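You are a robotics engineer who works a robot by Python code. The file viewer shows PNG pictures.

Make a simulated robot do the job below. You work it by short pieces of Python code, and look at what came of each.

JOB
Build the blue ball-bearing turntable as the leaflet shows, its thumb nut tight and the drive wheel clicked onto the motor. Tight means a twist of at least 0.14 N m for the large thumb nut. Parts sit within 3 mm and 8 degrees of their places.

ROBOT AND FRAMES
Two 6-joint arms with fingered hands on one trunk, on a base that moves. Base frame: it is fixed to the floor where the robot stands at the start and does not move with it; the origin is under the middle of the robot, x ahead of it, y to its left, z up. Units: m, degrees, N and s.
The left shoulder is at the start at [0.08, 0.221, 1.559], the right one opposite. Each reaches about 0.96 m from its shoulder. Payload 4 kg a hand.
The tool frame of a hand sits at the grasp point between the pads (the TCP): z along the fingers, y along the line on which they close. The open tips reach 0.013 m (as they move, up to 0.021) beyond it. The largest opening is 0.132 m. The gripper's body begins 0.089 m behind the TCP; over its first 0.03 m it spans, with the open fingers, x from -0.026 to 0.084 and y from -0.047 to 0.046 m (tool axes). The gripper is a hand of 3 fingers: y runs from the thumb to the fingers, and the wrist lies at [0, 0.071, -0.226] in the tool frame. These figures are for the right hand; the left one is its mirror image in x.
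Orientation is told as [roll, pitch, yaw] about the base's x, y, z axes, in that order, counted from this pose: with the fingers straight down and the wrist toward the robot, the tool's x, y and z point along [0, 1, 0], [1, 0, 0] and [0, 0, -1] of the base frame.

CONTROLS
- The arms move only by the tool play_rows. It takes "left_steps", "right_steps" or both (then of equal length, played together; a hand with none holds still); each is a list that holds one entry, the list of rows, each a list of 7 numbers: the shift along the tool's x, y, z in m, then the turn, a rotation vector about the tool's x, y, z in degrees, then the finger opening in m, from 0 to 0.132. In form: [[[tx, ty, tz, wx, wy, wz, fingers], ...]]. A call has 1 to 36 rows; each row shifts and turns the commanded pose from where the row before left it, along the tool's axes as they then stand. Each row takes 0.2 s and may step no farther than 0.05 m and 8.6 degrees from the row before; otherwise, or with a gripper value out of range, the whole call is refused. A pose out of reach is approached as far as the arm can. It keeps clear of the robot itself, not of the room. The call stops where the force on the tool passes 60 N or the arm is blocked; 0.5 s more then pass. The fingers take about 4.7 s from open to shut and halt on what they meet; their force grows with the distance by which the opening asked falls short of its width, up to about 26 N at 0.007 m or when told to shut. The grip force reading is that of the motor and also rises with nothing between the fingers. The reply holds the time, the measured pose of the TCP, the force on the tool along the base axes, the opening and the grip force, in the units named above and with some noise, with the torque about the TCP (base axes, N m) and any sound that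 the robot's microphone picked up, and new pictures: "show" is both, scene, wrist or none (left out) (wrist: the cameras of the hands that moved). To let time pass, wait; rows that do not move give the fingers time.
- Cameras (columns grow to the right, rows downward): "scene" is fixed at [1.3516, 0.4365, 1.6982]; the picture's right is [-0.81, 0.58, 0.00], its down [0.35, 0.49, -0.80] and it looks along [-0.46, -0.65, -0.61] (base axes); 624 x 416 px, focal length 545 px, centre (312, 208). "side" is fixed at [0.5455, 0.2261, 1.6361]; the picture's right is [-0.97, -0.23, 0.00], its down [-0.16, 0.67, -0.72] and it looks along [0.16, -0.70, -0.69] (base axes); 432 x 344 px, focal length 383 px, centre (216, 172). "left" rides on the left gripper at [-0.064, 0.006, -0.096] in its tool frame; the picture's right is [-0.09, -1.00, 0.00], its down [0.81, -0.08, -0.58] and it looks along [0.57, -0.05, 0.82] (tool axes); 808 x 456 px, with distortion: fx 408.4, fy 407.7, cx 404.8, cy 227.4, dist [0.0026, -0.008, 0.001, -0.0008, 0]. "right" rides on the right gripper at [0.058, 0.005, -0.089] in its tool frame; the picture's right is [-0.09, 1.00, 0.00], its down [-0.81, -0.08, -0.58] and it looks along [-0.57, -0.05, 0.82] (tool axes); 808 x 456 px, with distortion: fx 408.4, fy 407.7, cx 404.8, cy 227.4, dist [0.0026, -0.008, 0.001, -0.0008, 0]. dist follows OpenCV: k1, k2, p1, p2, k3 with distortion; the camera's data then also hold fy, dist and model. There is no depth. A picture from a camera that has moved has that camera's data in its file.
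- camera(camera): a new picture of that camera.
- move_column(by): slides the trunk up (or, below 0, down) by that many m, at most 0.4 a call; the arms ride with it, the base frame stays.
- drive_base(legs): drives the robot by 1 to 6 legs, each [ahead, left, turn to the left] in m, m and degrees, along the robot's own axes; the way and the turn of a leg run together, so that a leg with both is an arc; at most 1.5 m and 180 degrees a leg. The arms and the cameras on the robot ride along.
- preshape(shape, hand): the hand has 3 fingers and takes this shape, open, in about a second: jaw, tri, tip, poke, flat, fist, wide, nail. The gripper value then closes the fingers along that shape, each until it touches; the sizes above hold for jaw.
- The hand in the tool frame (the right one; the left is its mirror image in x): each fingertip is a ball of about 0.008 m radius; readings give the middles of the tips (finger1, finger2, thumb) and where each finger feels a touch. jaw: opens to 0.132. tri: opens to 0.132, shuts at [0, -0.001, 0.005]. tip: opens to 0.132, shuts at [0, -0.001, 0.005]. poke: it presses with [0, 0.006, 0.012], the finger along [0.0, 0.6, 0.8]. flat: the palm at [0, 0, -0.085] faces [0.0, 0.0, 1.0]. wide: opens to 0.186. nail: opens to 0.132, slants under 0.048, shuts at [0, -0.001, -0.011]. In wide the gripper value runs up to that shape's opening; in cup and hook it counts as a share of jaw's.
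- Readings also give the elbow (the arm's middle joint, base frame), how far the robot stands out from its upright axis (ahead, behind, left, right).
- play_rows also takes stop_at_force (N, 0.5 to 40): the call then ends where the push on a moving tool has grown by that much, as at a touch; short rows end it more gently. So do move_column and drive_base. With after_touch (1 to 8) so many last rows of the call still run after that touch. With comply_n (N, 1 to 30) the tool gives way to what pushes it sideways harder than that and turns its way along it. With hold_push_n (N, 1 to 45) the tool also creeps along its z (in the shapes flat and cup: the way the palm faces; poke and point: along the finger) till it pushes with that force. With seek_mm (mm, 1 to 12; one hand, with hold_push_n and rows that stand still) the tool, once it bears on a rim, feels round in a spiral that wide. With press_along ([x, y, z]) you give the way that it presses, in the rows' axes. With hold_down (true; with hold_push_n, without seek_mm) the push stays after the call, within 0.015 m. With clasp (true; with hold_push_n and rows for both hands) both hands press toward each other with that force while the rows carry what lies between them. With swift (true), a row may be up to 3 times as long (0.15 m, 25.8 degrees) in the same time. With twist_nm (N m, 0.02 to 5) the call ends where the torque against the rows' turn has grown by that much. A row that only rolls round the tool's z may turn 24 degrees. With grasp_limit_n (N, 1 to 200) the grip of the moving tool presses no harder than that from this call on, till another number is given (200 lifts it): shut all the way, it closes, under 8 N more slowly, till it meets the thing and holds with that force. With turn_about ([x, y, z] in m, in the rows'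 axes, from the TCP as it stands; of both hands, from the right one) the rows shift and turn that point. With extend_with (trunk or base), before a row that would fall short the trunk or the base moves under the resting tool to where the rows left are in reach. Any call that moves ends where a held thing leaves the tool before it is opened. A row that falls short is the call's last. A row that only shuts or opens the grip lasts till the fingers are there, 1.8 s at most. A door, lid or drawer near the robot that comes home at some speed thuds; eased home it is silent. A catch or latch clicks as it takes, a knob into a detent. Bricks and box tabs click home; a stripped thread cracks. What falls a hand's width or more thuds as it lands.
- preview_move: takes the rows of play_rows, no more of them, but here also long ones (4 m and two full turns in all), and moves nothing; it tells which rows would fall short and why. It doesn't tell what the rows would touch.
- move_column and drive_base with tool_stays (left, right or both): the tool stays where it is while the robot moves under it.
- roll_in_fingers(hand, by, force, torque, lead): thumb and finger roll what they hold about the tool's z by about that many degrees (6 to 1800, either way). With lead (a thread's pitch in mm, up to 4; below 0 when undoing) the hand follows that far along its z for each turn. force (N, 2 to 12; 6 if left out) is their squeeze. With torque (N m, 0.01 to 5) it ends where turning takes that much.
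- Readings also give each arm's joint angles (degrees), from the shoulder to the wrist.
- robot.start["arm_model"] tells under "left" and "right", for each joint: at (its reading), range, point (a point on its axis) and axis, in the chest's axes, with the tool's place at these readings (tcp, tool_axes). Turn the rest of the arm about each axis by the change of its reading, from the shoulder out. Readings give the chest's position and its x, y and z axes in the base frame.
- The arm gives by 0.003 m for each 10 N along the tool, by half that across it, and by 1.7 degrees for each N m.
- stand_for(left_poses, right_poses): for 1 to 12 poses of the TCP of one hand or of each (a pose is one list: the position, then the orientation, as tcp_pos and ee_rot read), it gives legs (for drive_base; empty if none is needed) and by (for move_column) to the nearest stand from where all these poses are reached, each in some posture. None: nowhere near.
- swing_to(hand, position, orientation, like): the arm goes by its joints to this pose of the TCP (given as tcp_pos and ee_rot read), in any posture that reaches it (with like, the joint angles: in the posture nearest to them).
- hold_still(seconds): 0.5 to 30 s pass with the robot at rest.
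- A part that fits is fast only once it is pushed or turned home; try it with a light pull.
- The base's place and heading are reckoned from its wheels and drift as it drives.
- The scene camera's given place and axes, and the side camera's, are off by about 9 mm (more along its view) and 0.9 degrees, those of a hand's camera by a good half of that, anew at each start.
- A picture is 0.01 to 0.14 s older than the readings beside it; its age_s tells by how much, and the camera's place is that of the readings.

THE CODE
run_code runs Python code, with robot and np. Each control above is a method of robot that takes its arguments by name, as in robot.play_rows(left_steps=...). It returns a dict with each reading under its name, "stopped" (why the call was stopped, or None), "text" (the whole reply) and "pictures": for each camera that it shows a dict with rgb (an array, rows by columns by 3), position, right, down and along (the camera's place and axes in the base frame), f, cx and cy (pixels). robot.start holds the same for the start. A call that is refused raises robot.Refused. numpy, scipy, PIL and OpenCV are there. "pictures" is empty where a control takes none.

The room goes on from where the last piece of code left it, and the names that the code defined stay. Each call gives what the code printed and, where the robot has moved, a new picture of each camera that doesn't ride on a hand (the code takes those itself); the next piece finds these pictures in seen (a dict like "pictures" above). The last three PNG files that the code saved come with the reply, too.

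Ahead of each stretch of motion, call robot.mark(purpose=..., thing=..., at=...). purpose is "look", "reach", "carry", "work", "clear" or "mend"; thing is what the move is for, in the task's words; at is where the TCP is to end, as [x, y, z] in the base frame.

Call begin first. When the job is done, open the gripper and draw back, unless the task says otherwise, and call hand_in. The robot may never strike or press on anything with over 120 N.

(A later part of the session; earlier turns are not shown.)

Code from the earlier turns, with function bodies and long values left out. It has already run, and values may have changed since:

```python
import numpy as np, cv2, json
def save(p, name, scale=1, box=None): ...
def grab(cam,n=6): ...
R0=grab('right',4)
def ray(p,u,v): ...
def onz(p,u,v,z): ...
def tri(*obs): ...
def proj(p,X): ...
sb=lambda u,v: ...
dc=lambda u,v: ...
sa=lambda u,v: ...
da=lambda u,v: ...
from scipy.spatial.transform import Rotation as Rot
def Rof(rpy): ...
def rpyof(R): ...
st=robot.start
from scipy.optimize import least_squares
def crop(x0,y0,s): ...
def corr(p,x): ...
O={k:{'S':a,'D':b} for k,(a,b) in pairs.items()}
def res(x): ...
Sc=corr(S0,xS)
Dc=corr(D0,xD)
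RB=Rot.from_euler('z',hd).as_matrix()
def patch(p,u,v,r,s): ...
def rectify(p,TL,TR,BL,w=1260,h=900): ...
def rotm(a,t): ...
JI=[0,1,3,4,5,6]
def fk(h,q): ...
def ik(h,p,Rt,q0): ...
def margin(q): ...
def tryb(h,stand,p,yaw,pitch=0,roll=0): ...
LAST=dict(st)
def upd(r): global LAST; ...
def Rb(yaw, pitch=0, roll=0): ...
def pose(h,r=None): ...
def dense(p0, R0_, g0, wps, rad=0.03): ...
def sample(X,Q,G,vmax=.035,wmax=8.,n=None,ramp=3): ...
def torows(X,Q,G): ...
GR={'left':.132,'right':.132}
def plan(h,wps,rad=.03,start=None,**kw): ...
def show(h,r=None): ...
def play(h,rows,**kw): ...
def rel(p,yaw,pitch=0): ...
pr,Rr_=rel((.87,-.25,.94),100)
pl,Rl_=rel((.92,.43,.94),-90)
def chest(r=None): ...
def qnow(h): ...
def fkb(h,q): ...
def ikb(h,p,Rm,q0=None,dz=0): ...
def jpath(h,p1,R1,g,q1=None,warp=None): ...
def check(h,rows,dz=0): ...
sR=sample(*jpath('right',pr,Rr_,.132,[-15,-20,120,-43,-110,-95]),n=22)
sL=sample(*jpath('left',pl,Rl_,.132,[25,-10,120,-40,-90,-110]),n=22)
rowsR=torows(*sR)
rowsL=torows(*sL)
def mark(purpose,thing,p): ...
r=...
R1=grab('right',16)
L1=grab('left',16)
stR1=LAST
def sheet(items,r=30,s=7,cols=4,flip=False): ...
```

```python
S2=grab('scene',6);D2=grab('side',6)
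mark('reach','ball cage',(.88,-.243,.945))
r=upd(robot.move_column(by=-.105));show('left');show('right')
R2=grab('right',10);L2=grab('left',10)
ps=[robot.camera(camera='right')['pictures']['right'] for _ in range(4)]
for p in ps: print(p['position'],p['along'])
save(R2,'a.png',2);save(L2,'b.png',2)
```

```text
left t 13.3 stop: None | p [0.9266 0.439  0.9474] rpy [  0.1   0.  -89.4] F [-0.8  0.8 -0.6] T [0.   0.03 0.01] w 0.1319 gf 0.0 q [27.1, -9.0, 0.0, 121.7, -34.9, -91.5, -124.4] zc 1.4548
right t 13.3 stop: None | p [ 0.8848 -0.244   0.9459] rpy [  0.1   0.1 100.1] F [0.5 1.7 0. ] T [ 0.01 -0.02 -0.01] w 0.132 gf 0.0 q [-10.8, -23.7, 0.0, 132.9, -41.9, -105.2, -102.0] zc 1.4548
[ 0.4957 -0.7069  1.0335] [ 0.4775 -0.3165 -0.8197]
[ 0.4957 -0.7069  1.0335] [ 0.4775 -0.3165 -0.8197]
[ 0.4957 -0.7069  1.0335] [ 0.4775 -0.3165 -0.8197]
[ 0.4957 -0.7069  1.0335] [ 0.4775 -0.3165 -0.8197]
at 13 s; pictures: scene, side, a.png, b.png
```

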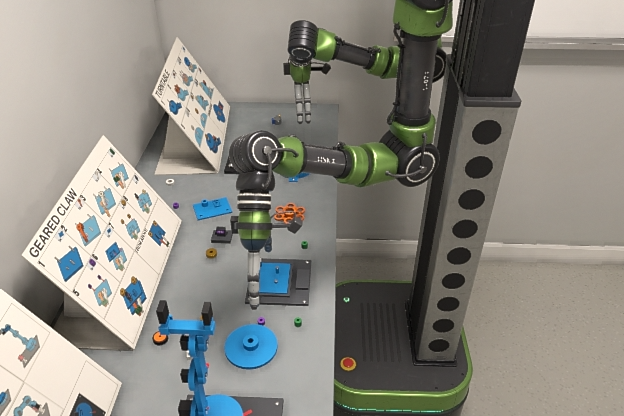

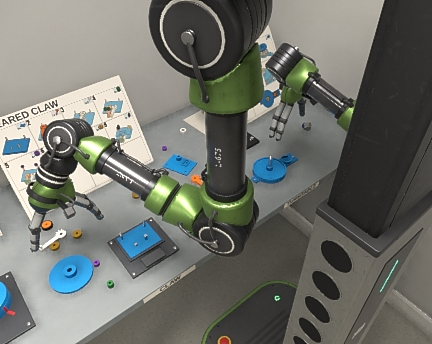

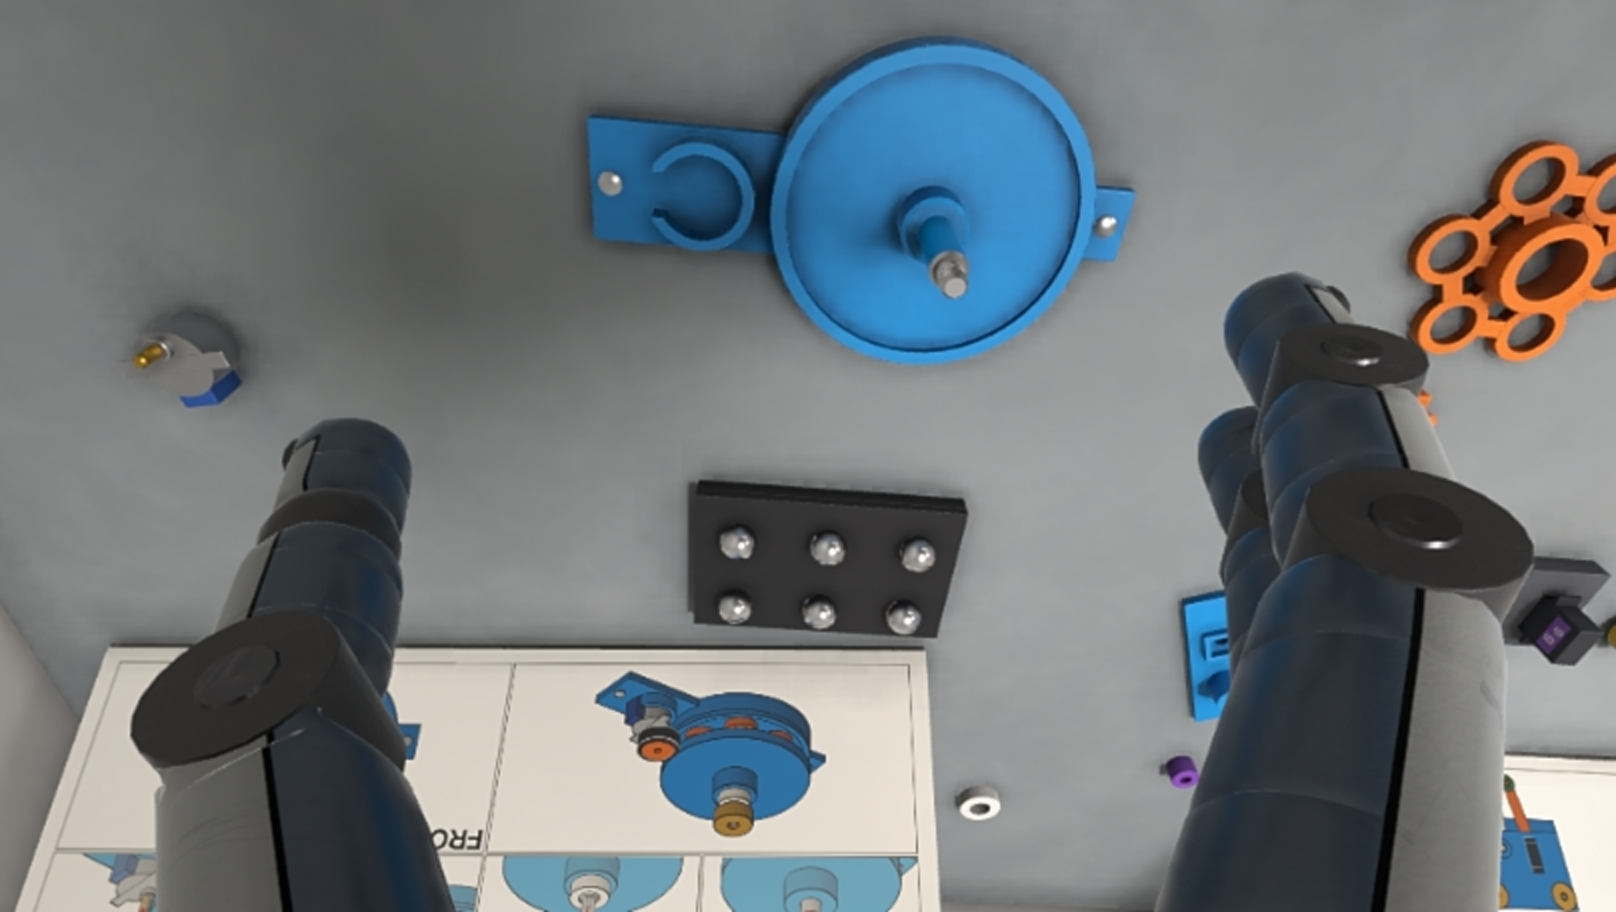

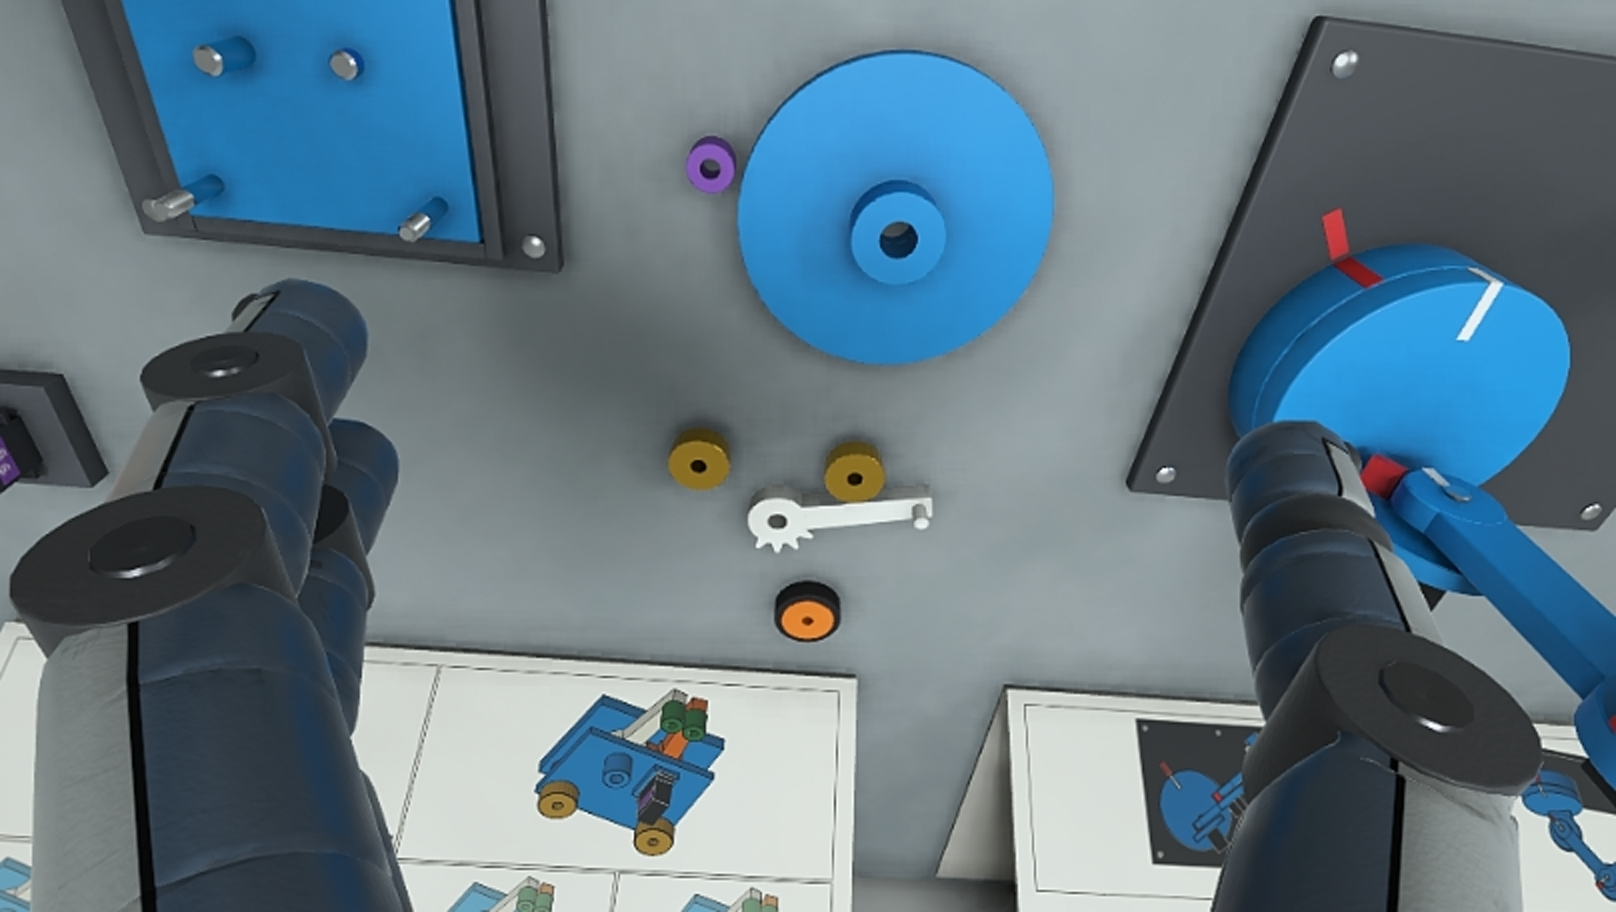

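```python
def tob(p):
    q=dict(p)
    for k in('position','right','down','along'): q[k]=RB.T@np.array(p[k])
    M=np.stack([q['right'],q['down'],q['along']],1);U,_,Vt=np.linalg.svd(M);M=U@Vt
    q['right'],q['down'],q['along']=M.T
    return q
def camM(p): return np.stack([p['right'],p['down'],p['along']],1)
TC={}
for h,pp in(('right',[(R1,stR1),(R2,LAST),(R0,st)]),('left',[(L1,stR1),(L2,LAST),(st['pictures']['left'],st)])):
    a=[];b=[]
    for p,r_ in pp:
        q=tob(p);t,Rm=pose(h,r_);a.append(Rm.T@(q['position']-t));b.append(Rm.T@camM(q));print(h,a[-1],b[-1].T.ravel())
    U,_,Vt=np.linalg.svd(np.mean(b,0));TC[h]=(np.mean(a,0),U@Vt)
def toolcam(h,p):
    q=dict(p);q['position']=TC[h][0];q['right'],q['down'],q['along']=TC[h][1].T;return q
def sphere_outline(p,c,r,n=60):
    d=np.array(c)-p['position'];D=np.linalg.norm(d);d=d/D;a=np.cross(p['down'],d);a/=np.linalg.norm(a);b=np.cross(d,a)
    t=np.linspace(0,2*np.pi,n,endpoint=False)[:,None];rr=r*np.sqrt(1-r*r/D/D)
    return c-d*r*r/D+rr*(np.cos(t)*a+np.sin(t)*b)
def circ(c,r,n=72,Rm=np.eye(3)):
    t=np.linspace(0,2*np.pi,n,endpoint=False);return np.array(c)+r*np.stack([np.cos(t),np.sin(t),0*t],1)@Rm.T
def overlay(p,curves,box=None,s=2,col=None,pix=None):
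    box=box or (0,0,p['rgb'].shape[1],p['rgb'].shape[0])
    im=cv2.resize(p['rgb'][box[1]:box[3],box[0]:box[2]],None,fx=s,fy=s,interpolation=cv2.INTER_CUBIC)
    cols=[(255,0,0),(0,255,0),(255,255,0),(255,0,255),(0,255,255)]
    for i,X in enumerate(curves):
        for uv in np.atleast_2d((proj(p,X)+.5-box[:2])*s): cv2.circle(im,tuple(int(a) for a in np.clip(uv,-5000,5000)),1,col or cols[i%5],-1)
    if pix is not None:
        for uv in (np.array(pix)+.5-box[:2])*s: cv2.circle(im,tuple(int(a) for a in uv),1,(255,255,255),-1)
    return im
for h,p,n in(('right',R2,'a.png'),('left',L2,'b.png')):
    q=toolcam(h,p);cs=[sphere_outline(q,t,.008) for t in LAST[h+'_fingertips']]
    save(np.hstack([overlay(q,cs,(90,110,230,290),5),overlay(q,cs,(570,110,710,290),5)]),n)
```

```text
right [ 0.0569  0.0047 -0.0886] [-0.094   0.9956  0.     -0.8157 -0.077  -0.5734 -0.5708 -0.054   0.8193]
right [ 0.0573  0.0071 -0.0875] [-0.0903  0.9959  0.     -0.8154 -0.0739 -0.5742 -0.5718 -0.0519  0.8187]
right [ 0.0582  0.0063 -0.0896] [-0.092   0.9958  0.0019 -0.813  -0.074  -0.5776 -0.575  -0.0547  0.8163]
left [-0.0625  0.0065 -0.0979] [-0.0953 -0.9954  0.0019  0.815  -0.0791 -0.574   0.5716 -0.0532  0.8188]
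left [-0.0626  0.0062 -0.0965] [-0.0939 -0.9956  0.0012  0.8136 -0.0774 -0.5762  0.5738 -0.0532  0.8173]
left [-0.0629  0.0057 -0.0957] [-0.0915 -0.9958 -0.001   0.8143 -0.0743 -0.5756  0.5731 -0.0535  0.8177]
at 13 s; pictures: a.png, b.png
```

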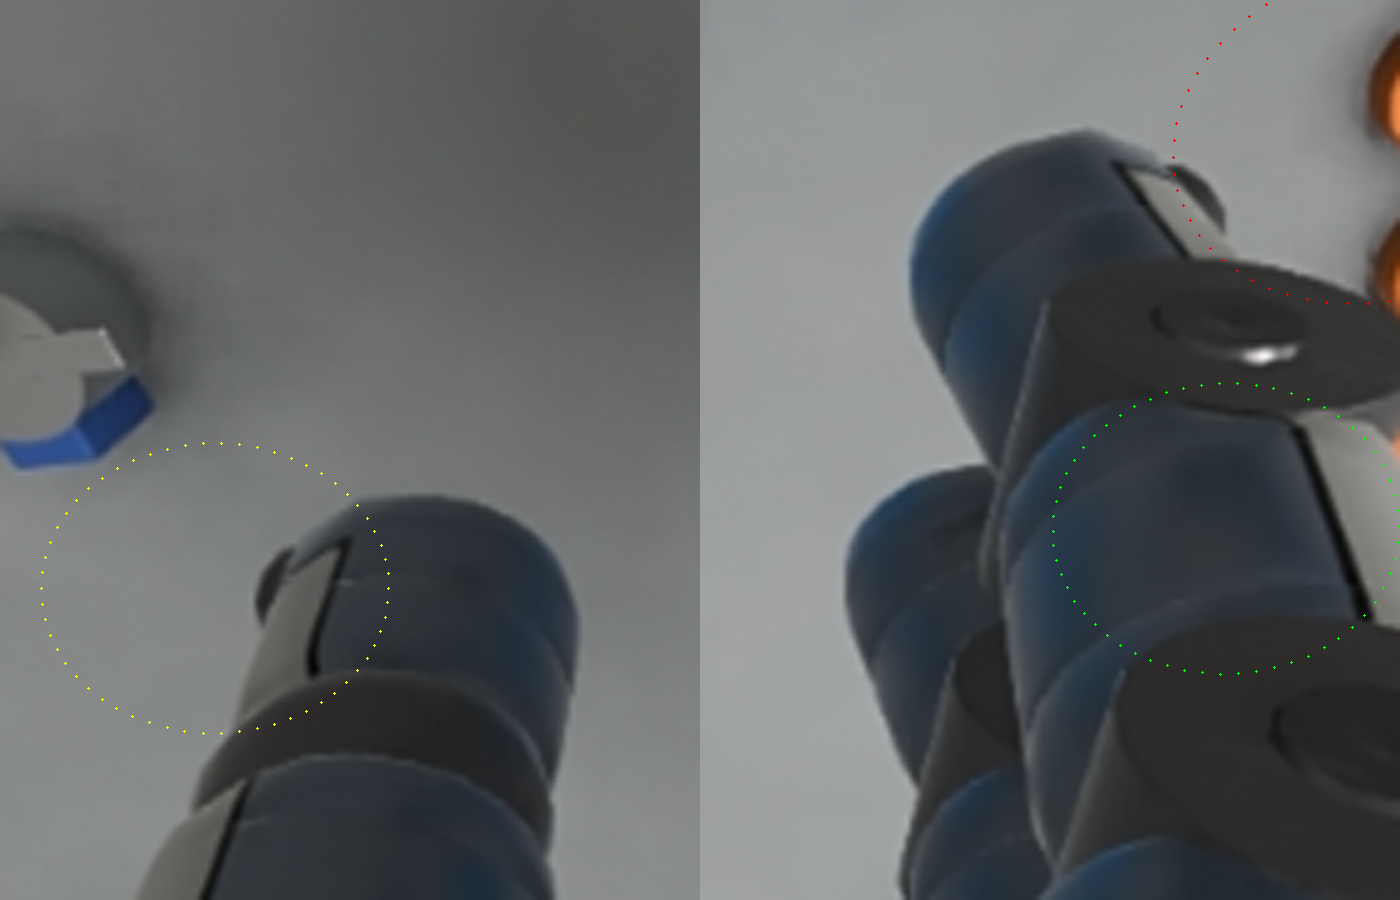

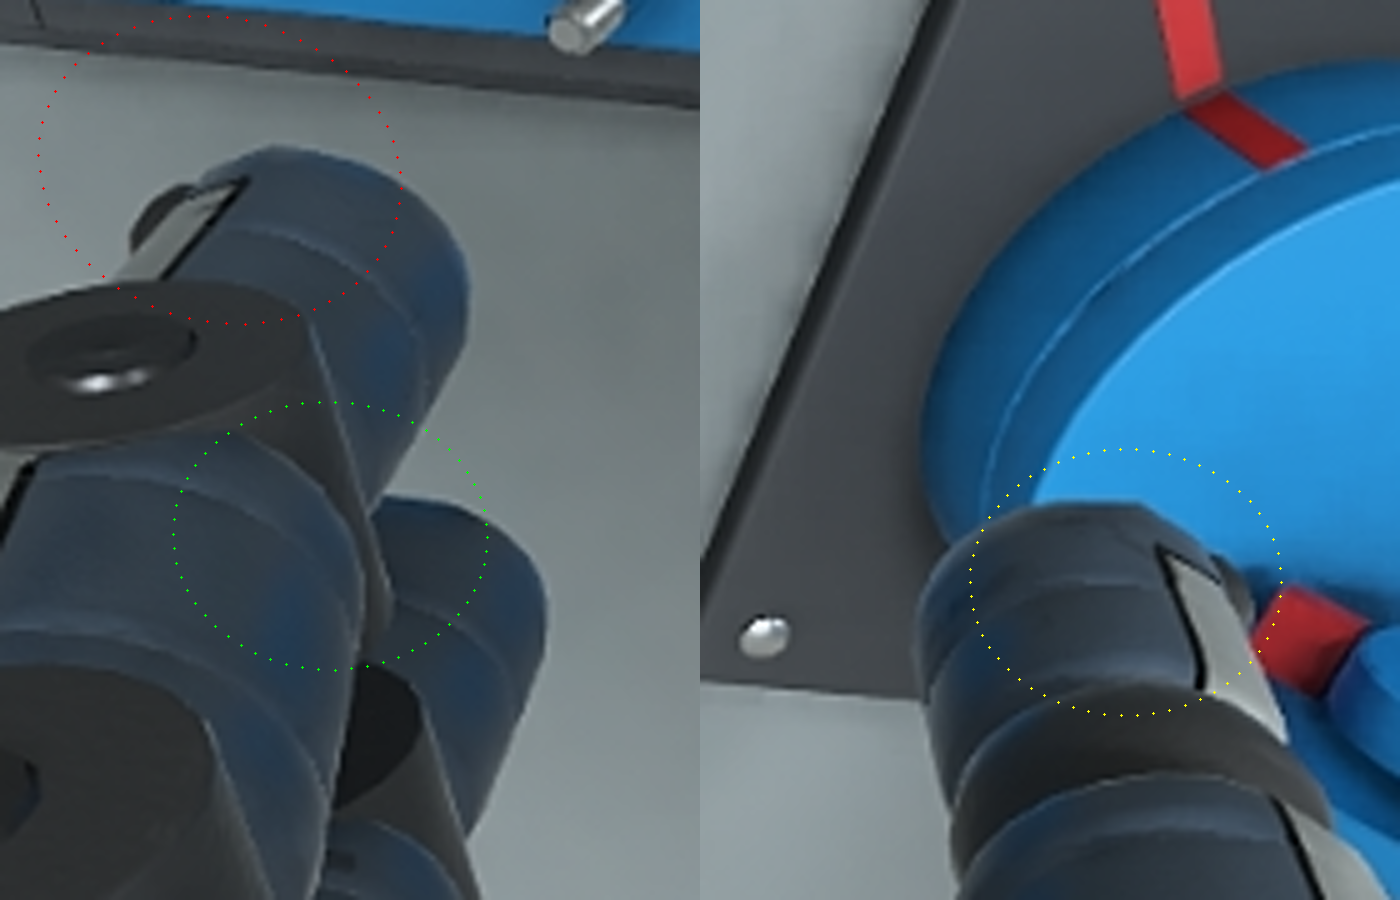

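```python
PIC={}
def addpic(n,cam,p): q=tob(p);q['cam']=cam;PIC[n]=q;return q
for n,c,p in(('S','scene',Sc),('D','side',Dc),('R1','right',R1),('R2','right',R2),('L1','left',L1),('L2','left',L2)): addpic(n,c,p)
OB={k:{c:uv for c,uv in v.items() if c!='R'} for k,v in O.items()}
for k in('motor','label','tray1','tray2','tray3','tray4'): OB.pop(k)
def ob(n,s,**kw):
    for k,(u,v) in kw.items(): OB.setdefault(k,{})[n]=(u/s-.5,v/s-.5)
OB['nutB']={'D':dc(308,413)};OB['nutC']={'D':dc(218,461)}
ob('R1',2,bscrew=(1038,149),bscrew2=(657,114),post=(915,180),cage=(1384,184),washer=(954,672),purple2=(1128,642),leafBL=(906,521),leafBR=(226,518),nutA=(1509,510),tabA=(643,63),tabB=(645,160),tabC=(1060,122),tabD=(1047,179),shaft=(292,254),tr1=(914,506),tr2=(937,391),tr3=(720,375),tr4=(716,493),b1=(751,417),b2=(824,422),b3=(897,427),b4=(748,476),b5=(818,481),b6=(887,485))
ob('R2',2,bscrew=(1106,224),bscrew2=(610,183),post=(953,286),cage=(1551,262),washer=(980,807),purple2=(1185,778),leafBL=(925,650),leafBR=(111,647),tabA=(588,117),tabB=(595,238),tabC=(1135,190),tabD=(1116,262),shaft=(140,361),tr1=(937,638),tr2=(967,511),tr3=(697,492),tr4=(695,624),b1=(737,543),b2=(828,548),b3=(918,555),b4=(734,607),b5=(819,612),b6=(903,617))
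ob('L1',2,scr1=(308,136),scr4=(597,166),scr5=(1209,21),scr6=(1093,358),scr7=(1441,393),pin=(372,16),pin2=(464,21),stud=(333,126),stud2=(511,145),purple=(732,103),platter=(876,157),nutB=(720,350),nutC=(844,361),wheel=(807,490),wj=(782,401),clBL=(848,546))
ob('L2',2,scr4=(534,246),scr5=(1345,64),scr6=(1165,474),scr7=(1591,511),pin=(208,61),pin2=(343,66),stud=(155,211),stud2=(409,232),purple=(710,169),platter=(898,240),nutB=(698,466),nutC=(855,479),wheel=(808,621),wj=(777,521),clBL=(857,678))
ta=crop(90,110,5);tb=lambda u,v:crop(570,110,5)(u-700,v)
ft=LAST['right_fingertips'];fl=LAST['left_fingertips']
TIPOB=[('right',ft[2],[ta(*a) for a in[(480,505),(530,535),(565,580),(578,630)]]),('right',ft[0],[tb(*a) for a in[(1040,137),(970,170),(925,220),(910,270)]]),('right',ft[1],[tb(*a) for a in[(950,468),(890,490),(855,530),(845,580)]]),
('left',fl[0],[ta(*a) for a in[(330,152),(400,185),(450,235),(470,290)]]),('left',fl[1],[ta(*a) for a in[(420,500),(490,520),(530,555),(548,610)]]),('left',fl[2],[tb(*a) for a in[(1000,520),(950,555),(922,590),(915,640)]])]
def cc(p,x,y=None):
    q=dict(p);M=camM(p);pos=p['position']+M@x[:3];M=M@Rot.from_rotvec(x[3:]).as_matrix()
    if y is not None: pos=pos+y[:3];M=Rot.from_rotvec(y[3:]).as_matrix()@M
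    q['position']=pos;q['right'],q['down'],q['along']=M.T;return q
CAMS=['scene','side','right','left'];HE={c:np.zeros(6) for c in CAMS};PN={}
def C(n): return cc(PIC[n],HE[PIC[n]['cam']],PN.get(n))
def rays(p,uv):
    uv=np.array(uv,float).reshape(-1,1,2);K=np.array([[p['f'],0,p['cx']],[0,p.get('fy',p['f']),p['cy']],[0,0,1]])
    xy=cv2.undistortPoints(uv,K,np.array(p.get('dist',np.zeros(5))))[:,0];d=np.c_[xy,np.ones(len(xy))]@camM(p).T
    return d/np.linalg.norm(d,axis=1)[:,None]
def BA(verbose=True,tipsig=.0006):
    global PT
    ks=[k for k in OB if len(OB[k])>1];ns=[n for n in PIC if PIC[n]['cam'] in('left','right') and any(n in OB[k] for k in ks)]
    o=24+6*len(ns)+1
    idx={n:[j for j,k in enumerate(ks) if n in OB[k]] for n in ['S','D']+ns}
    uvs={n:np.array([OB[ks[j]][n] for j in idx[n]]) for n in idx}
    def res(x,rep=False):
        he={c:x[6*i:6*i+6] for i,c in enumerate(CAMS)};pn={n:x[24+6*i:30+6*i] for i,n in enumerate(ns)};X=x[o:].reshape(-1,3);r=[[(x[o-1]-.008)/.0005]]
        for c in CAMS: r.append(he[c]/(np.array([.03]*3+[.03]*3) if c in('scene','side') else np.array([.004,.004,.012,.008,.008,.008])))
        for n in ns: r.append(pn[n]/np.array([.0003]*3+[.0007]*3))
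        for n in idx:
            e=proj(cc(PIC[n],he[PIC[n]['cam']],pn.get(n)),X[idx[n]])-uvs[n];r.append(e.ravel()/.5)
            if rep: print(n,'rms',np.sqrt((e**2).mean()).round(2),[(ks[j],a.round(1)) for j,a in zip(idx[n],e) if np.abs(a).max()>1.2],(pn[n]*1000).round(1) if n in pn else '')
        for h,t,uv in TIPOB:
            q=cc(toolcam(h,PIC['R1']),he[h]);r.append((np.linalg.norm(np.cross(rays(q,uv),np.array(t)-q['position']),axis=1)-x[o-1])/tipsig)
        return np.concatenate(r)
    x0=np.concatenate([HE[c] for c in CAMS]+[np.zeros(6*len(ns)),[.008]]+[tri(*[(C(n),*uv) for n,uv in OB[k].items()])[0] for k in ks])
    s=least_squares(res,x0,x_scale=.001,loss='soft_l1',f_scale=2,max_nfev=30);x=s.x;res(x,verbose)
    sd=np.sqrt(np.diag(np.linalg.inv(s.jac.T@s.jac)))
    for i,c in enumerate(CAMS): HE[c]=x[6*i:6*i+6];print(c,(HE[c]*1000).round(1),'sd',(sd[6*i:6*i+6]*1000).round(1))
    for i,n in enumerate(ns): PN[n]=x[24+6*i:30+6*i]
    PT={k:x[o+3*j:o+3*j+3] for j,k in enumerate(ks)};print('cost',s.cost,'tip r',x[o-1])
    if verbose:
        for j,k in enumerate(ks): print(k,PT[k],(sd[o+3*j:o+3*j+3]*1000).round(1))
BA()
for h in('left','right'): q=cc(toolcam(h,PIC['R1']),HE[h]);print(q['position'],camM(q).T.ravel())
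```

```text
S rms 0.23 [] 
D rms 0.27 [] 
R1 rms 0.34 [('cage', array([-0.5, -1.9]))] [ 0.1  0.3 -0.3  0.4  0.1  0.9]
R2 rms 0.22 [] [-0.1 -0.4  0.3 -0.3 -0.2 -1.2]
L1 rms 0.32 [('stud', array([-1.6,  0.1]))] [-0.1 -0.1  0.1 -0.4  0.2 -0.3]
L2 rms 0.23 [] [ 0.   0.2 -0.1  0.5 -0.1  0.4]
scene [ 3.6 -4.1 -6.9 -1.  -3.9 11.8] sd [7.2 6.1 6.8 4.  5.3 5.5]
side [  5.6  -1.2 -11.1   3.6  -5.1   9. ] sd [6.3 6.5 3.3 5.1 5.1 3.9]
right [  0.3  -3.3 -24.1  -5.3   1.9   4.1] sd [0.7 0.7 1.  3.8 3.9 2.6]
left [-1.  -3.9 -7.4  4.2  5.7 12. ] sd [0.8 0.7 1.  3.9 4.2 2.8]
cost 42.923031400095 tip r 0.0079119189709511
nutA [1.0838 0.1999 0.775 ] [1.5 1.6 1.9]
wheel [1.146  0.4609 0.7716] [2.1 1.2 2.4]
platter [0.9508 0.4723 0.782 ] [1.2 0.9 2.2]
green [0.8566 0.4085 0.7746] [1.6 1.7 2.8]
purple [0.9367 0.4078 0.7712] [1.2 0.8 2.4]
scr1 [0.97   0.2178 0.7673] [1.4 1.9 2.9]
scr2 [0.8447 0.2193 0.7669] [1.6 2.2 3.1]
scr3 [0.8455 0.3474 0.7659] [1.6 1.8 3. ]
scr4 [0.971  0.3463 0.7662] [1.3 1.1 2.5]
scr5 [0.8851 0.6062 0.7675] [1.3 1.4 1.9]
washer [ 1.2658 -0.1058  0.7674] [2.  1.6 2.2]
leafBL [ 1.1341 -0.1607  0.7617] [1.7 1.3 2. ]
leafBR [ 1.1665 -0.5844  0.7612] [3.1 3.7 3.5]
leafTL [ 1.2811 -0.1503  1.0278] [3.6 4.  3.1]
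leafTR [ 1.314  -0.5707  1.0233] [4.4 6.7 4.1]
purple2 [1.2217 0.0073 0.7701] [1.7 1.6 2.1]
pin [0.9139 0.267  0.7916] [1.  1.4 2.3]
stud [0.9536 0.2492 0.807 ] [1.3 2.  2.7]
cage [0.9003 0.0278 0.7732] [1.2 1.7 1.8]
bscrew [ 0.903  -0.1334  0.7633] [1.1 1.2 2.2]
post [ 0.9028 -0.1991  0.8313] [1.1 0.8 2.1]
nutB [1.0591 0.4065 0.7707] [2.7 1.1 4. ]
nutC [1.0585 0.4721 0.7726] [2.6 1.1 3.7]
bscrew2 [ 0.9018 -0.3099  0.7667] [2.3 1.6 6.7]
tabA [ 0.8813 -0.3163  0.7643] [2.  1.7 7. ]
tabB [ 0.9233 -0.3168  0.7639] [2.4 1.5 5.8]
tabC [ 0.8902 -0.1265  0.7631] [1.6 2.2 5.3]
tabD [ 0.9145 -0.128   0.7695] [1.9 2.  4.9]
shaft [ 0.9734 -0.4788  0.7889] [2.1 2.4 3.2]
tr1 [ 1.1115 -0.1601  0.774 ] [3.7 1.6 4. ]
tr2 [ 1.0323 -0.16    0.7715] [3.  1.5 4.2]
tr3 [ 1.034  -0.2791  0.7682] [3.2 1.2 4.4]
tr4 [ 1.1122 -0.2793  0.7729] [3.8 1.3 4.1]
b1 [ 1.0535 -0.2605  0.7781] [3.2 1.1 4.1]
b2 [ 1.0538 -0.22    0.7773] [3.2 1.1 4.1]
b3 [ 1.0512 -0.18    0.7812] [3.1 1.4 3.9]
b4 [ 1.0955 -0.2606  0.7763] [3.6 1.2 4. ]
b5 [ 1.0963 -0.2199  0.7756] [3.6 1.2 4. ]
b6 [ 1.0947 -0.1796  0.7772] [3.5 1.4 4. ]
scr6 [1.0457 0.6037 0.7697] [2.6 2.3 3.9]
scr7 [1.0489 0.8034 0.7682] [2.5 3.6 3.6]
pin2 [0.915  0.2969 0.7755] [1.3 2.  4.2]
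stud2 [0.9563 0.3185 0.7998] [1.6 1.6 3.7]
wj [1.0916 0.4417 0.7636] [3.2 1.1 4.4]
clBL [1.1944 0.4917 0.7634] [4.1 1.6 4.2]
[-0.07    0.0078 -0.1005] [-0.0871 -0.9961 -0.0108  0.8178 -0.0653 -0.5718  0.5689 -0.0586  0.8203]
[ 0.0739  0.0079 -0.1064] [-0.0944  0.9955 -0.0033 -0.8113 -0.0788 -0.5793 -0.577  -0.052   0.8151]
at 13 s; pictures: none, as the robot has not moved
```

```python
TCH={'left':[],'right':[]}
def tcpose(h,p):
    q=tob(p);Rm=camM(q)@TC[h][1].T;return q['position']-Rm@TC[h][0],Rm
for h,pp in(('right',[(R1,stR1),(R2,LAST),(R0,st)]),('left',[(L1,stR1),(L2,LAST),(st['pictures']['left'],st)])):
    for p,r_ in pp:
        q=tob(p);t,Rm=pose(h,r_);TCH[h].append((Rm.T@(q['position']-t),Rm.T@camM(q)))
for h,t in(('right',[.058,.005,-.089]),('left',[-.064,.006,-.096])):
    TC[h]=(np.clip(np.mean([a[0] for a in TCH[h]],0),np.array(t)-.0002,np.array(t)+.0002),TC[h][1])
rawpose=pose
CUR={'right':tcpose('right',R2),'left':tcpose('left',L2)}
def pose(h,r=None): return CUR[h] if r is None else rawpose(h,r)
def look(h,name=None,n=6):
    p=grab(h,n);CUR[h]=tcpose(h,p)
    q=tob(p);t,Rm=rawpose(h,LAST);TCH[h].append((Rm.T@(q['position']-t),Rm.T@camM(q)))
    print('  cam-tcp',CUR[h][0],rpyof(CUR[h][1]).round(2),'tips',LAST[h+'_fingertips'])
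    if name: q=addpic(name,h,p);q['tcp']=CUR[h];q['tips']=np.array(LAST[h+'_fingertips'])
def go(h,wps,name=None,rad=.03,vmax=.035,n=None,ramp=3,wmax=8.,extra=(),**kw):
    rows=plan(h,wps,rad,vmax=vmax,n=n,ramp=ramp,wmax=wmax)+[[0,0,0,0,0,0,g] for g in extra]
    t=robot.preview_move(**{h+'_steps':[rows]})['text']
    if 'every row is in reach' not in t and 'extend_with' not in kw:
        check(h,rows);raise Exception(t)
    r=play(h,rows,**kw);look(h,name,6 if name else 1);return r
mark('reach','ball cage',(.900,.028,.825))
go('right',[((.900,.028,.825),Rb(135),.056)],'R3')
save(overlay(C('R3'),[circ(PT['cage'],.015)]),'a.png')
```

```text
right t 16.3 stop: None | p [0.8992 0.0271 0.8259] rpy [  0.2   0.2 134.9] F [ 0.1 -0.3 -0.5] T [0.   0.   0.03] w 0.055 gf 0.1 q [-56.4, -4.6, 0.0, 96.7, -39.7, -99.4, -82.3] zc 1.455
    {"right joints allow a turn about the tool's z of": [30.0, -80.0]}
  cam-tcp [0.8993 0.028  0.8259] [  0.27  -0.02 134.94] tips [[0.0124, 0.035, 0.0059], [-0.012, 0.035, 0.0051], [-0.0003, -0.0352, 0.003]]
at 16 s; pictures: scene, side, a.png
```

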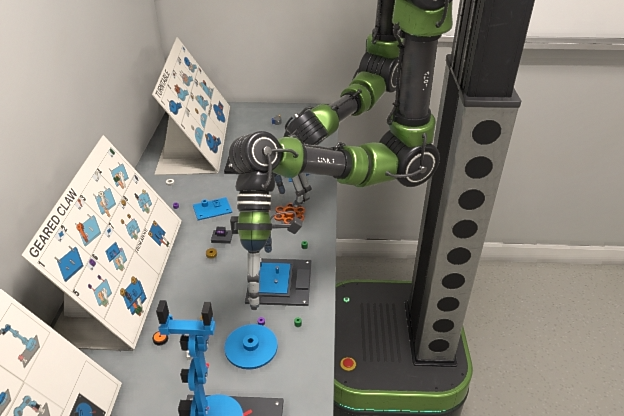

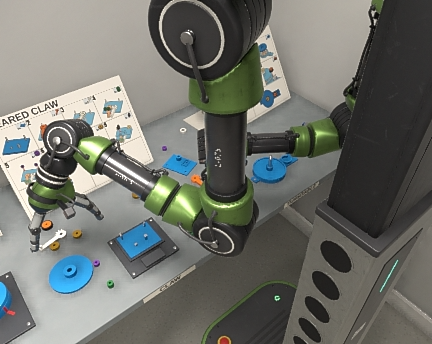

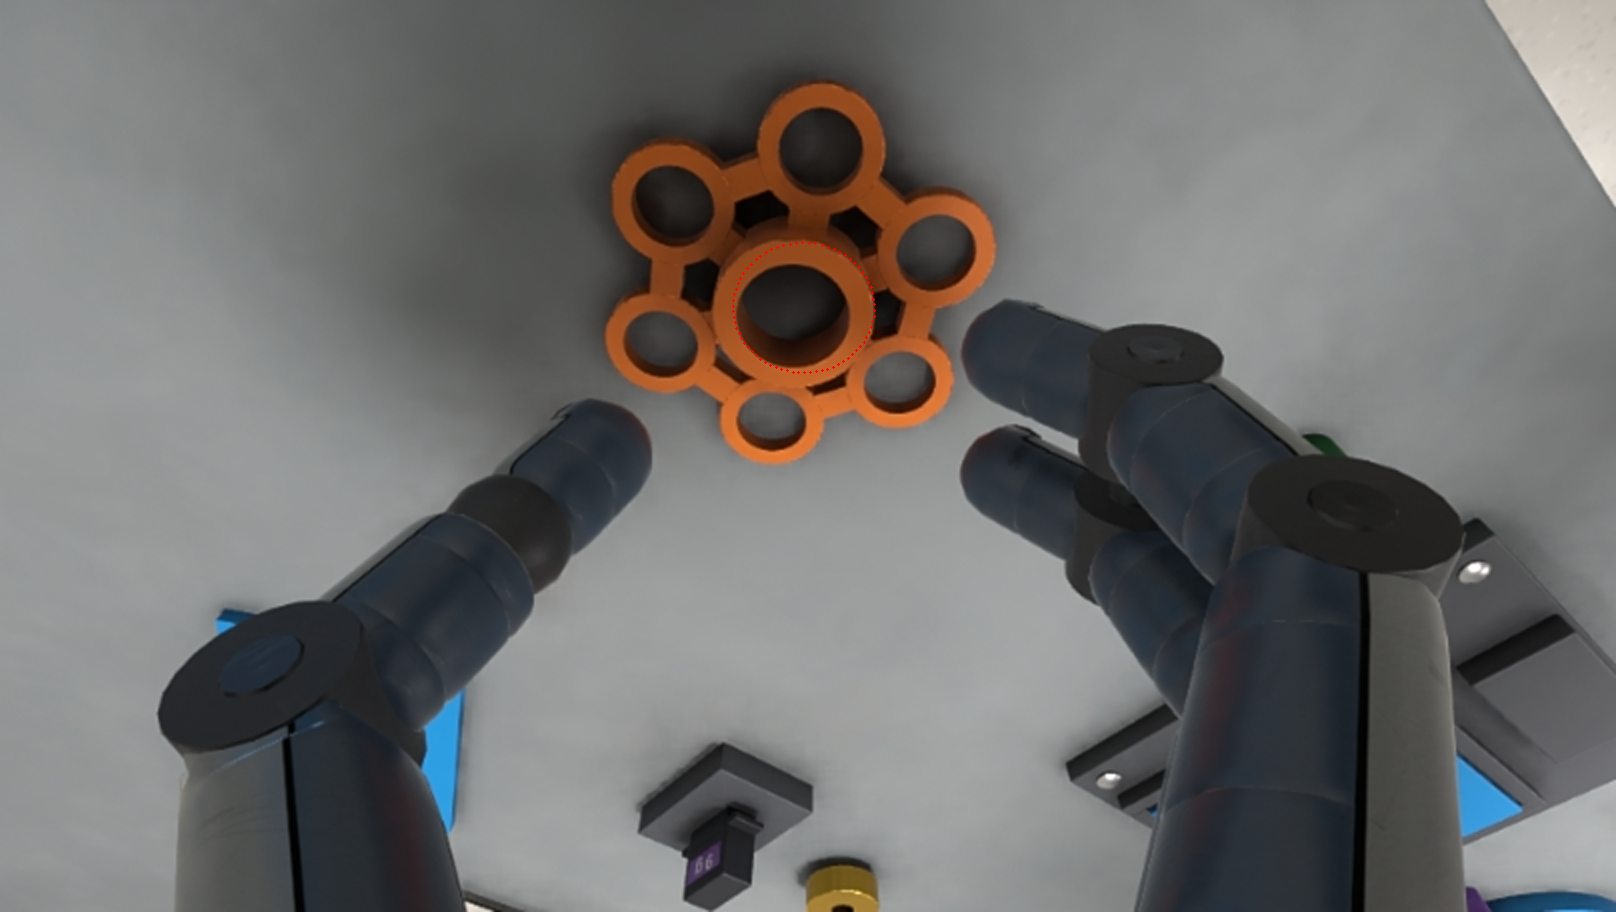

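```python
from scipy.ndimage import map_coordinates,gaussian_filter1d
def edges(p,uv,nrm,w):
    t=np.arange(-w-1,w+1.01,.25);S=uv[:,None]+nrm[:,None]*t[None,:,None]
    im=p['rgb'].astype(float);V=np.stack([map_coordinates(im[...,k],[S[...,1],S[...,0]],order=1,mode='nearest') for k in range(3)],-1)
    G=np.linalg.norm(gaussian_filter1d(V,2.5,axis=1,order=1),axis=2)[:,4:-4];t=t[4:-4]
    i=(G*np.exp(-.5*(t/w/1.3)**2)).argmax(1);g=G[np.arange(len(i)),i]
    H,Wd=im.shape[:2]
    ok=(i>0)&(i<len(t)-1)&(g>.8)&(uv[:,0]>2)&(uv[:,0]<Wd-3)&(uv[:,1]>2)&(uv[:,1]<H-3)
    return uv+nrm*t[i][:,None],ok
def fitc(p,c,r,ws=(3,2,1.2),arc=None,fixr=False,sphere=False,free=(0,1),ret=False):
    c=np.array(c,float);n=90
    gen=(lambda c,r:sphere_outline(p,c,r,n)) if sphere else (lambda c,r:circ(c,r,n))
    for w in ws:
        uv=proj(p,gen(c,r));tg=np.roll(uv,-1,0)-np.roll(uv,1,0);nr=np.c_[tg[:,1],-tg[:,0]];nr/=np.linalg.norm(nr,axis=1)[:,None]
        E,ok=edges(p,uv,nr,w)
        if arc:
            d=uv-proj(p,c);a=np.degrees(np.arctan2(-d[:,1],d[:,0]));ok&=np.any([((a-lo)%360)<=(hi-lo) for lo,hi in arc],0)
        def un(x):
            c2=c.copy();c2[list(free)]+=x[:len(free)]*1e-3;return c2,(r if fixr else r+x[-1]*1e-3)
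        f=lambda x:((proj(p,gen(*un(x)))-E)*nr).sum(1)[ok]
        s=least_squares(f,np.zeros(len(free)+(0 if fixr else 1)),loss='cauchy',f_scale=max(.3,w/5));c,r=un(s.x)
    e=f(s.x)
    return c,r,round(float(np.median(np.abs(e))),2),int(ok.sum())
def obc(n,k,uv,z,r,s=2,**kw):
    p=C(n);c=onz(p,uv[0]/s-.5,uv[1]/s-.5,z) if len(uv)==2 else np.array(uv);c,r,e,m=fitc(p,c,r,**kw)
    OB.setdefault(k,{})[n]=tuple(proj(p,c));print(n,k,c,round(r*1000,2),e,m);return sphere_outline(p,c,r) if kw.get('sphere') else circ(c,r)
pk={'R3':{145:(936,252),205:(821,151),265:(674,206),325:(661,342),25:(772,422),85:(899,381)},'R1':{145:(1437,117),205:(1367,111),265:(1308,170),325:(1310,232),25:(1376,238)},'R2':{205:(1535,180),265:(1449,255),325:(1448,324),25:(1531,333)}}
cs={}
for n in pk: cs[n]=[obc(n,'pk%d'%a,uv,.764,.009,ws=(2,1.2,1)) for a,uv in pk[n].items()]
for n,uv in(('R3',(794,316)),('R1',(1384,184)),('R2',(1551,264))): cs[n].append(obc(n,'cage',uv,.775,.0115,ws=(2,1.2,1)))
ob('R3',2,scr1=(1109,779),scr2=(1474,572))
def tipob(n,i,arc,w=(5,3,2)):
    P_=PIC[n];h=P_['cam'];q=cc(toolcam(h,P_),HE[h]);t=P_['tips'][i]
    c,r,e,m=fitc(q,t,.0079,ws=w,arc=[arc],fixr=True,sphere=True);print(n,'tip',i,t,(c-t)*1000,e,m)
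    uv=proj(q,sphere_outline(q,c,r,90));d=uv-proj(q,c);a=np.degrees(np.arctan2(-d[:,1],d[:,0]))
    return (h,t,[tuple(uv[np.abs((a-b+180)%360-180).argmin()]) for b in np.linspace(*arc,4)])
TIPOB+=[tipob('R3',0,(110,240)),tipob('R3',1,(110,240)),tipob('R3',2,(-40,80))]
BA()
q=cc(toolcam('right',PIC['R3']),HE['right'])
save(overlay(q,[sphere_outline(q,t,.008) for t in PIC['R3']['tips']],(250,130,560,290),4),'b.png')
save(np.hstack([overlay(C('R3'),cs['R3'],(295,35,505,235),3),overlay(C('R1'),cs['R1'],(635,35,735,135),6)]),'a.png')
```

```text
R3 pk145 [0.8752 0.0439 0.764 ] 8.58 0.01 90
R3 pk205 [0.8747 0.0112 0.764 ] 8.56 0.06 90
R3 pk265 [ 0.9028 -0.0055  0.764 ] 8.55 0.05 90
R3 pk325 [0.9313 0.0104 0.764 ] 8.56 0.02 90
R3 pk25 [0.9318 0.0431 0.764 ] 8.57 0.01 90
R3 pk85 [0.9037 0.0599 0.764 ] 8.55 0.01 90
R1 pk145 [0.8743 0.0458 0.764 ] 8.39 0.01 90
R1 pk205 [0.8739 0.0133 0.764 ] 8.38 0.02 90
R1 pk265 [ 0.9016 -0.0033  0.764 ] 8.41 0.01 90
R1 pk325 [0.9306 0.0102 0.764 ] 10.5 0.21 77
R1 pk25 [0.9304 0.045  0.764 ] 8.4 0.01 90
R2 pk205 [0.8746 0.014  0.764 ] 8.44 0.01 90
R2 pk265 [ 0.9024 -0.0026  0.764 ] 8.43 0.01 90
R2 pk325 [0.9305 0.0108 0.764 ] 10.48 0.25 66
R2 pk25 [0.9312 0.0458 0.764 ] 8.44 0.01 90
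R3 cage [0.9024 0.0265 0.775 ] 11.94 0.0 90
R1 cage [0.9015 0.0274 0.775 ] 11.82 0.02 90
R2 cage [0.902  0.0275 0.775 ] 11.82 0.1 90
R3 tip 0 [0.0124 0.035  0.0059] [-1.3581 -1.8878  0.    ] 0.15 33
R3 tip 1 [-0.012   0.035   0.0051] [-0.1164 -1.9275  0.    ] 0.16 33
R3 tip 2 [-0.0003 -0.0352  0.003 ] [0.9231 1.5265 0.    ] 0.18 31
S rms 0.25 [] 
D rms 0.28 [] 
R1 rms 0.19 [] [ 0.1  0.3 -0.3  0.6  0.2  0.6]
R2 rms 0.16 [] [-0.1 -0.4  0.3 -0.5 -0.3 -0.8]
L1 rms 0.31 [('stud', array([-1.5,  0.1]))] [-0.1 -0.1  0.  -0.3  0.1 -0.4]
L2 rms 0.22 [] [-0.   0.2 -0.   0.4 -0.   0.4]
R3 rms 0.07 [] [ 0.   0.  -0.   0.  -0.  -0.1]
scene [ 0.3 -2.7 -5.6 -0.4 -2.2 10.2] sd [6.5 5.4 6.1 3.6 4.7 4.6]
side [ 1.9 -0.3 -8.6  3.9 -3.   8.7] sd [5.4 6.1 3.  4.7 4.4 3.6]
right [  1.   -4.2 -22.3  -7.1   1.4   3.5] sd [0.4 0.5 1.  3.1 2.3 2. ]
left [-1.  -3.5 -5.4  5.6  5.1 13.1] sd [0.7 0.6 0.8 3.2 4.  2.6]
cost 50.22029224547428 tip r 0.00901252468359923
nutA [1.0844 0.1999 0.7736] [1.  1.2 1.4]
wheel [1.1467 0.4607 0.7703] [1.9 1.2 2.1]
platter [0.9516 0.4723 0.7811] [1.1 0.9 2. ]
green [0.8574 0.4088 0.7743] [1.4 1.6 2.5]
purple [0.9374 0.4079 0.7706] [1.  0.8 2.2]
scr1 [0.97   0.2191 0.7678] [0.8 1.  1.1]
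scr2 [0.8452 0.2205 0.7674] [0.7 1.2 1.1]
scr3 [0.8463 0.3478 0.7657] [1.4 1.7 2.6]
scr4 [0.9716 0.3466 0.7656] [1.1 1.  2.3]
scr5 [0.8863 0.606  0.7667] [1.2 1.4 1.6]
washer [ 1.2661 -0.1054  0.7664] [1.8 1.2 2. ]
leafBL [ 1.1346 -0.1603  0.7606] [1.6 1.  1.9]
leafBR [ 1.1666 -0.5831  0.7609] [3.  3.3 3.3]
leafTL [ 1.282  -0.1499  1.0262] [3.4 3.8 3. ]
leafTR [ 1.3149 -0.5706  1.0218] [4.2 6.5 3.9]
purple2 [1.2221 0.0076 0.7689] [1.5 1.3 1.8]
pin [0.9145 0.2676 0.791 ] [0.8 1.3 2.1]
stud [0.9542 0.2498 0.8063] [1.1 1.8 2.5]
cage [0.9023 0.027  0.7738] [0.7 0.6 1.4]
bscrew [ 0.9035 -0.1334  0.7623] [0.9 0.8 2. ]
post [ 0.9032 -0.1988  0.83  ] [1.  0.6 1.9]
nutB [1.0597 0.4065 0.7697] [2.6 1.  3.9]
nutC [1.0592 0.472  0.7714] [2.5 1.1 3.6]
bscrew2 [ 0.9027 -0.3095  0.7648] [2.1 1.4 6.5]
tabA [ 0.8821 -0.3158  0.7627] [1.9 1.6 6.9]
tabB [ 0.9242 -0.3165  0.762 ] [2.3 1.4 5.7]
tabC [ 0.8914 -0.1255  0.7596] [1.5 2.  5.2]
tabD [ 0.9157 -0.127   0.7662] [1.7 1.8 4.7]
shaft [ 0.974  -0.478   0.7879] [2.  2.3 3.1]
tr1 [ 1.1127 -0.1595  0.772 ] [3.6 1.3 3.9]
tr2 [ 1.0336 -0.1593  0.7691] [2.9 1.3 4.1]
tr3 [ 1.035  -0.2787  0.7663] [3.1 0.9 4.4]
tr4 [ 1.1132 -0.2789  0.7714] [3.7 1.  4. ]
b1 [ 1.0545 -0.26    0.7762] [3.2 0.8 4. ]
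b2 [ 1.055  -0.2195  0.7753] [3.1 0.9 4. ]
b3 [ 1.0525 -0.1794  0.779 ] [3.  1.1 3.9]
b4 [ 1.0966 -0.2602  0.7746] [3.5 0.9 3.9]
b5 [ 1.0974 -0.2194  0.7738] [3.5 0.9 3.9]
b6 [ 1.0959 -0.179   0.7752] [3.4 1.2 3.9]
scr6 [1.0468 0.6035 0.7683] [2.5 2.3 3.8]
scr7 [1.0503 0.8031 0.7667] [2.4 3.6 3.4]
pin2 [0.9157 0.2973 0.7746] [1.1 2.  4.1]
stud2 [0.9569 0.3188 0.7989] [1.4 1.6 3.6]
wj [1.0922 0.4415 0.7623] [3.2 1.1 4.3]
clBL [1.1951 0.4913 0.7619] [4.1 1.6 4.1]
pk145 [0.8746 0.0432 0.766 ] [0.7 1.  2.3]
pk205 [0.8743 0.0114 0.7651] [0.6 0.6 1.4]
pk265 [ 0.9018 -0.005   0.7652] [0.7 0.6 1.3]
pk325 [0.9314 0.0112 0.762 ] [0.8 0.7 1.4]
pk25 [0.9302 0.0427 0.7654] [0.9 0.8 1.5]
at 16 s; pictures: b.png, a.png
```

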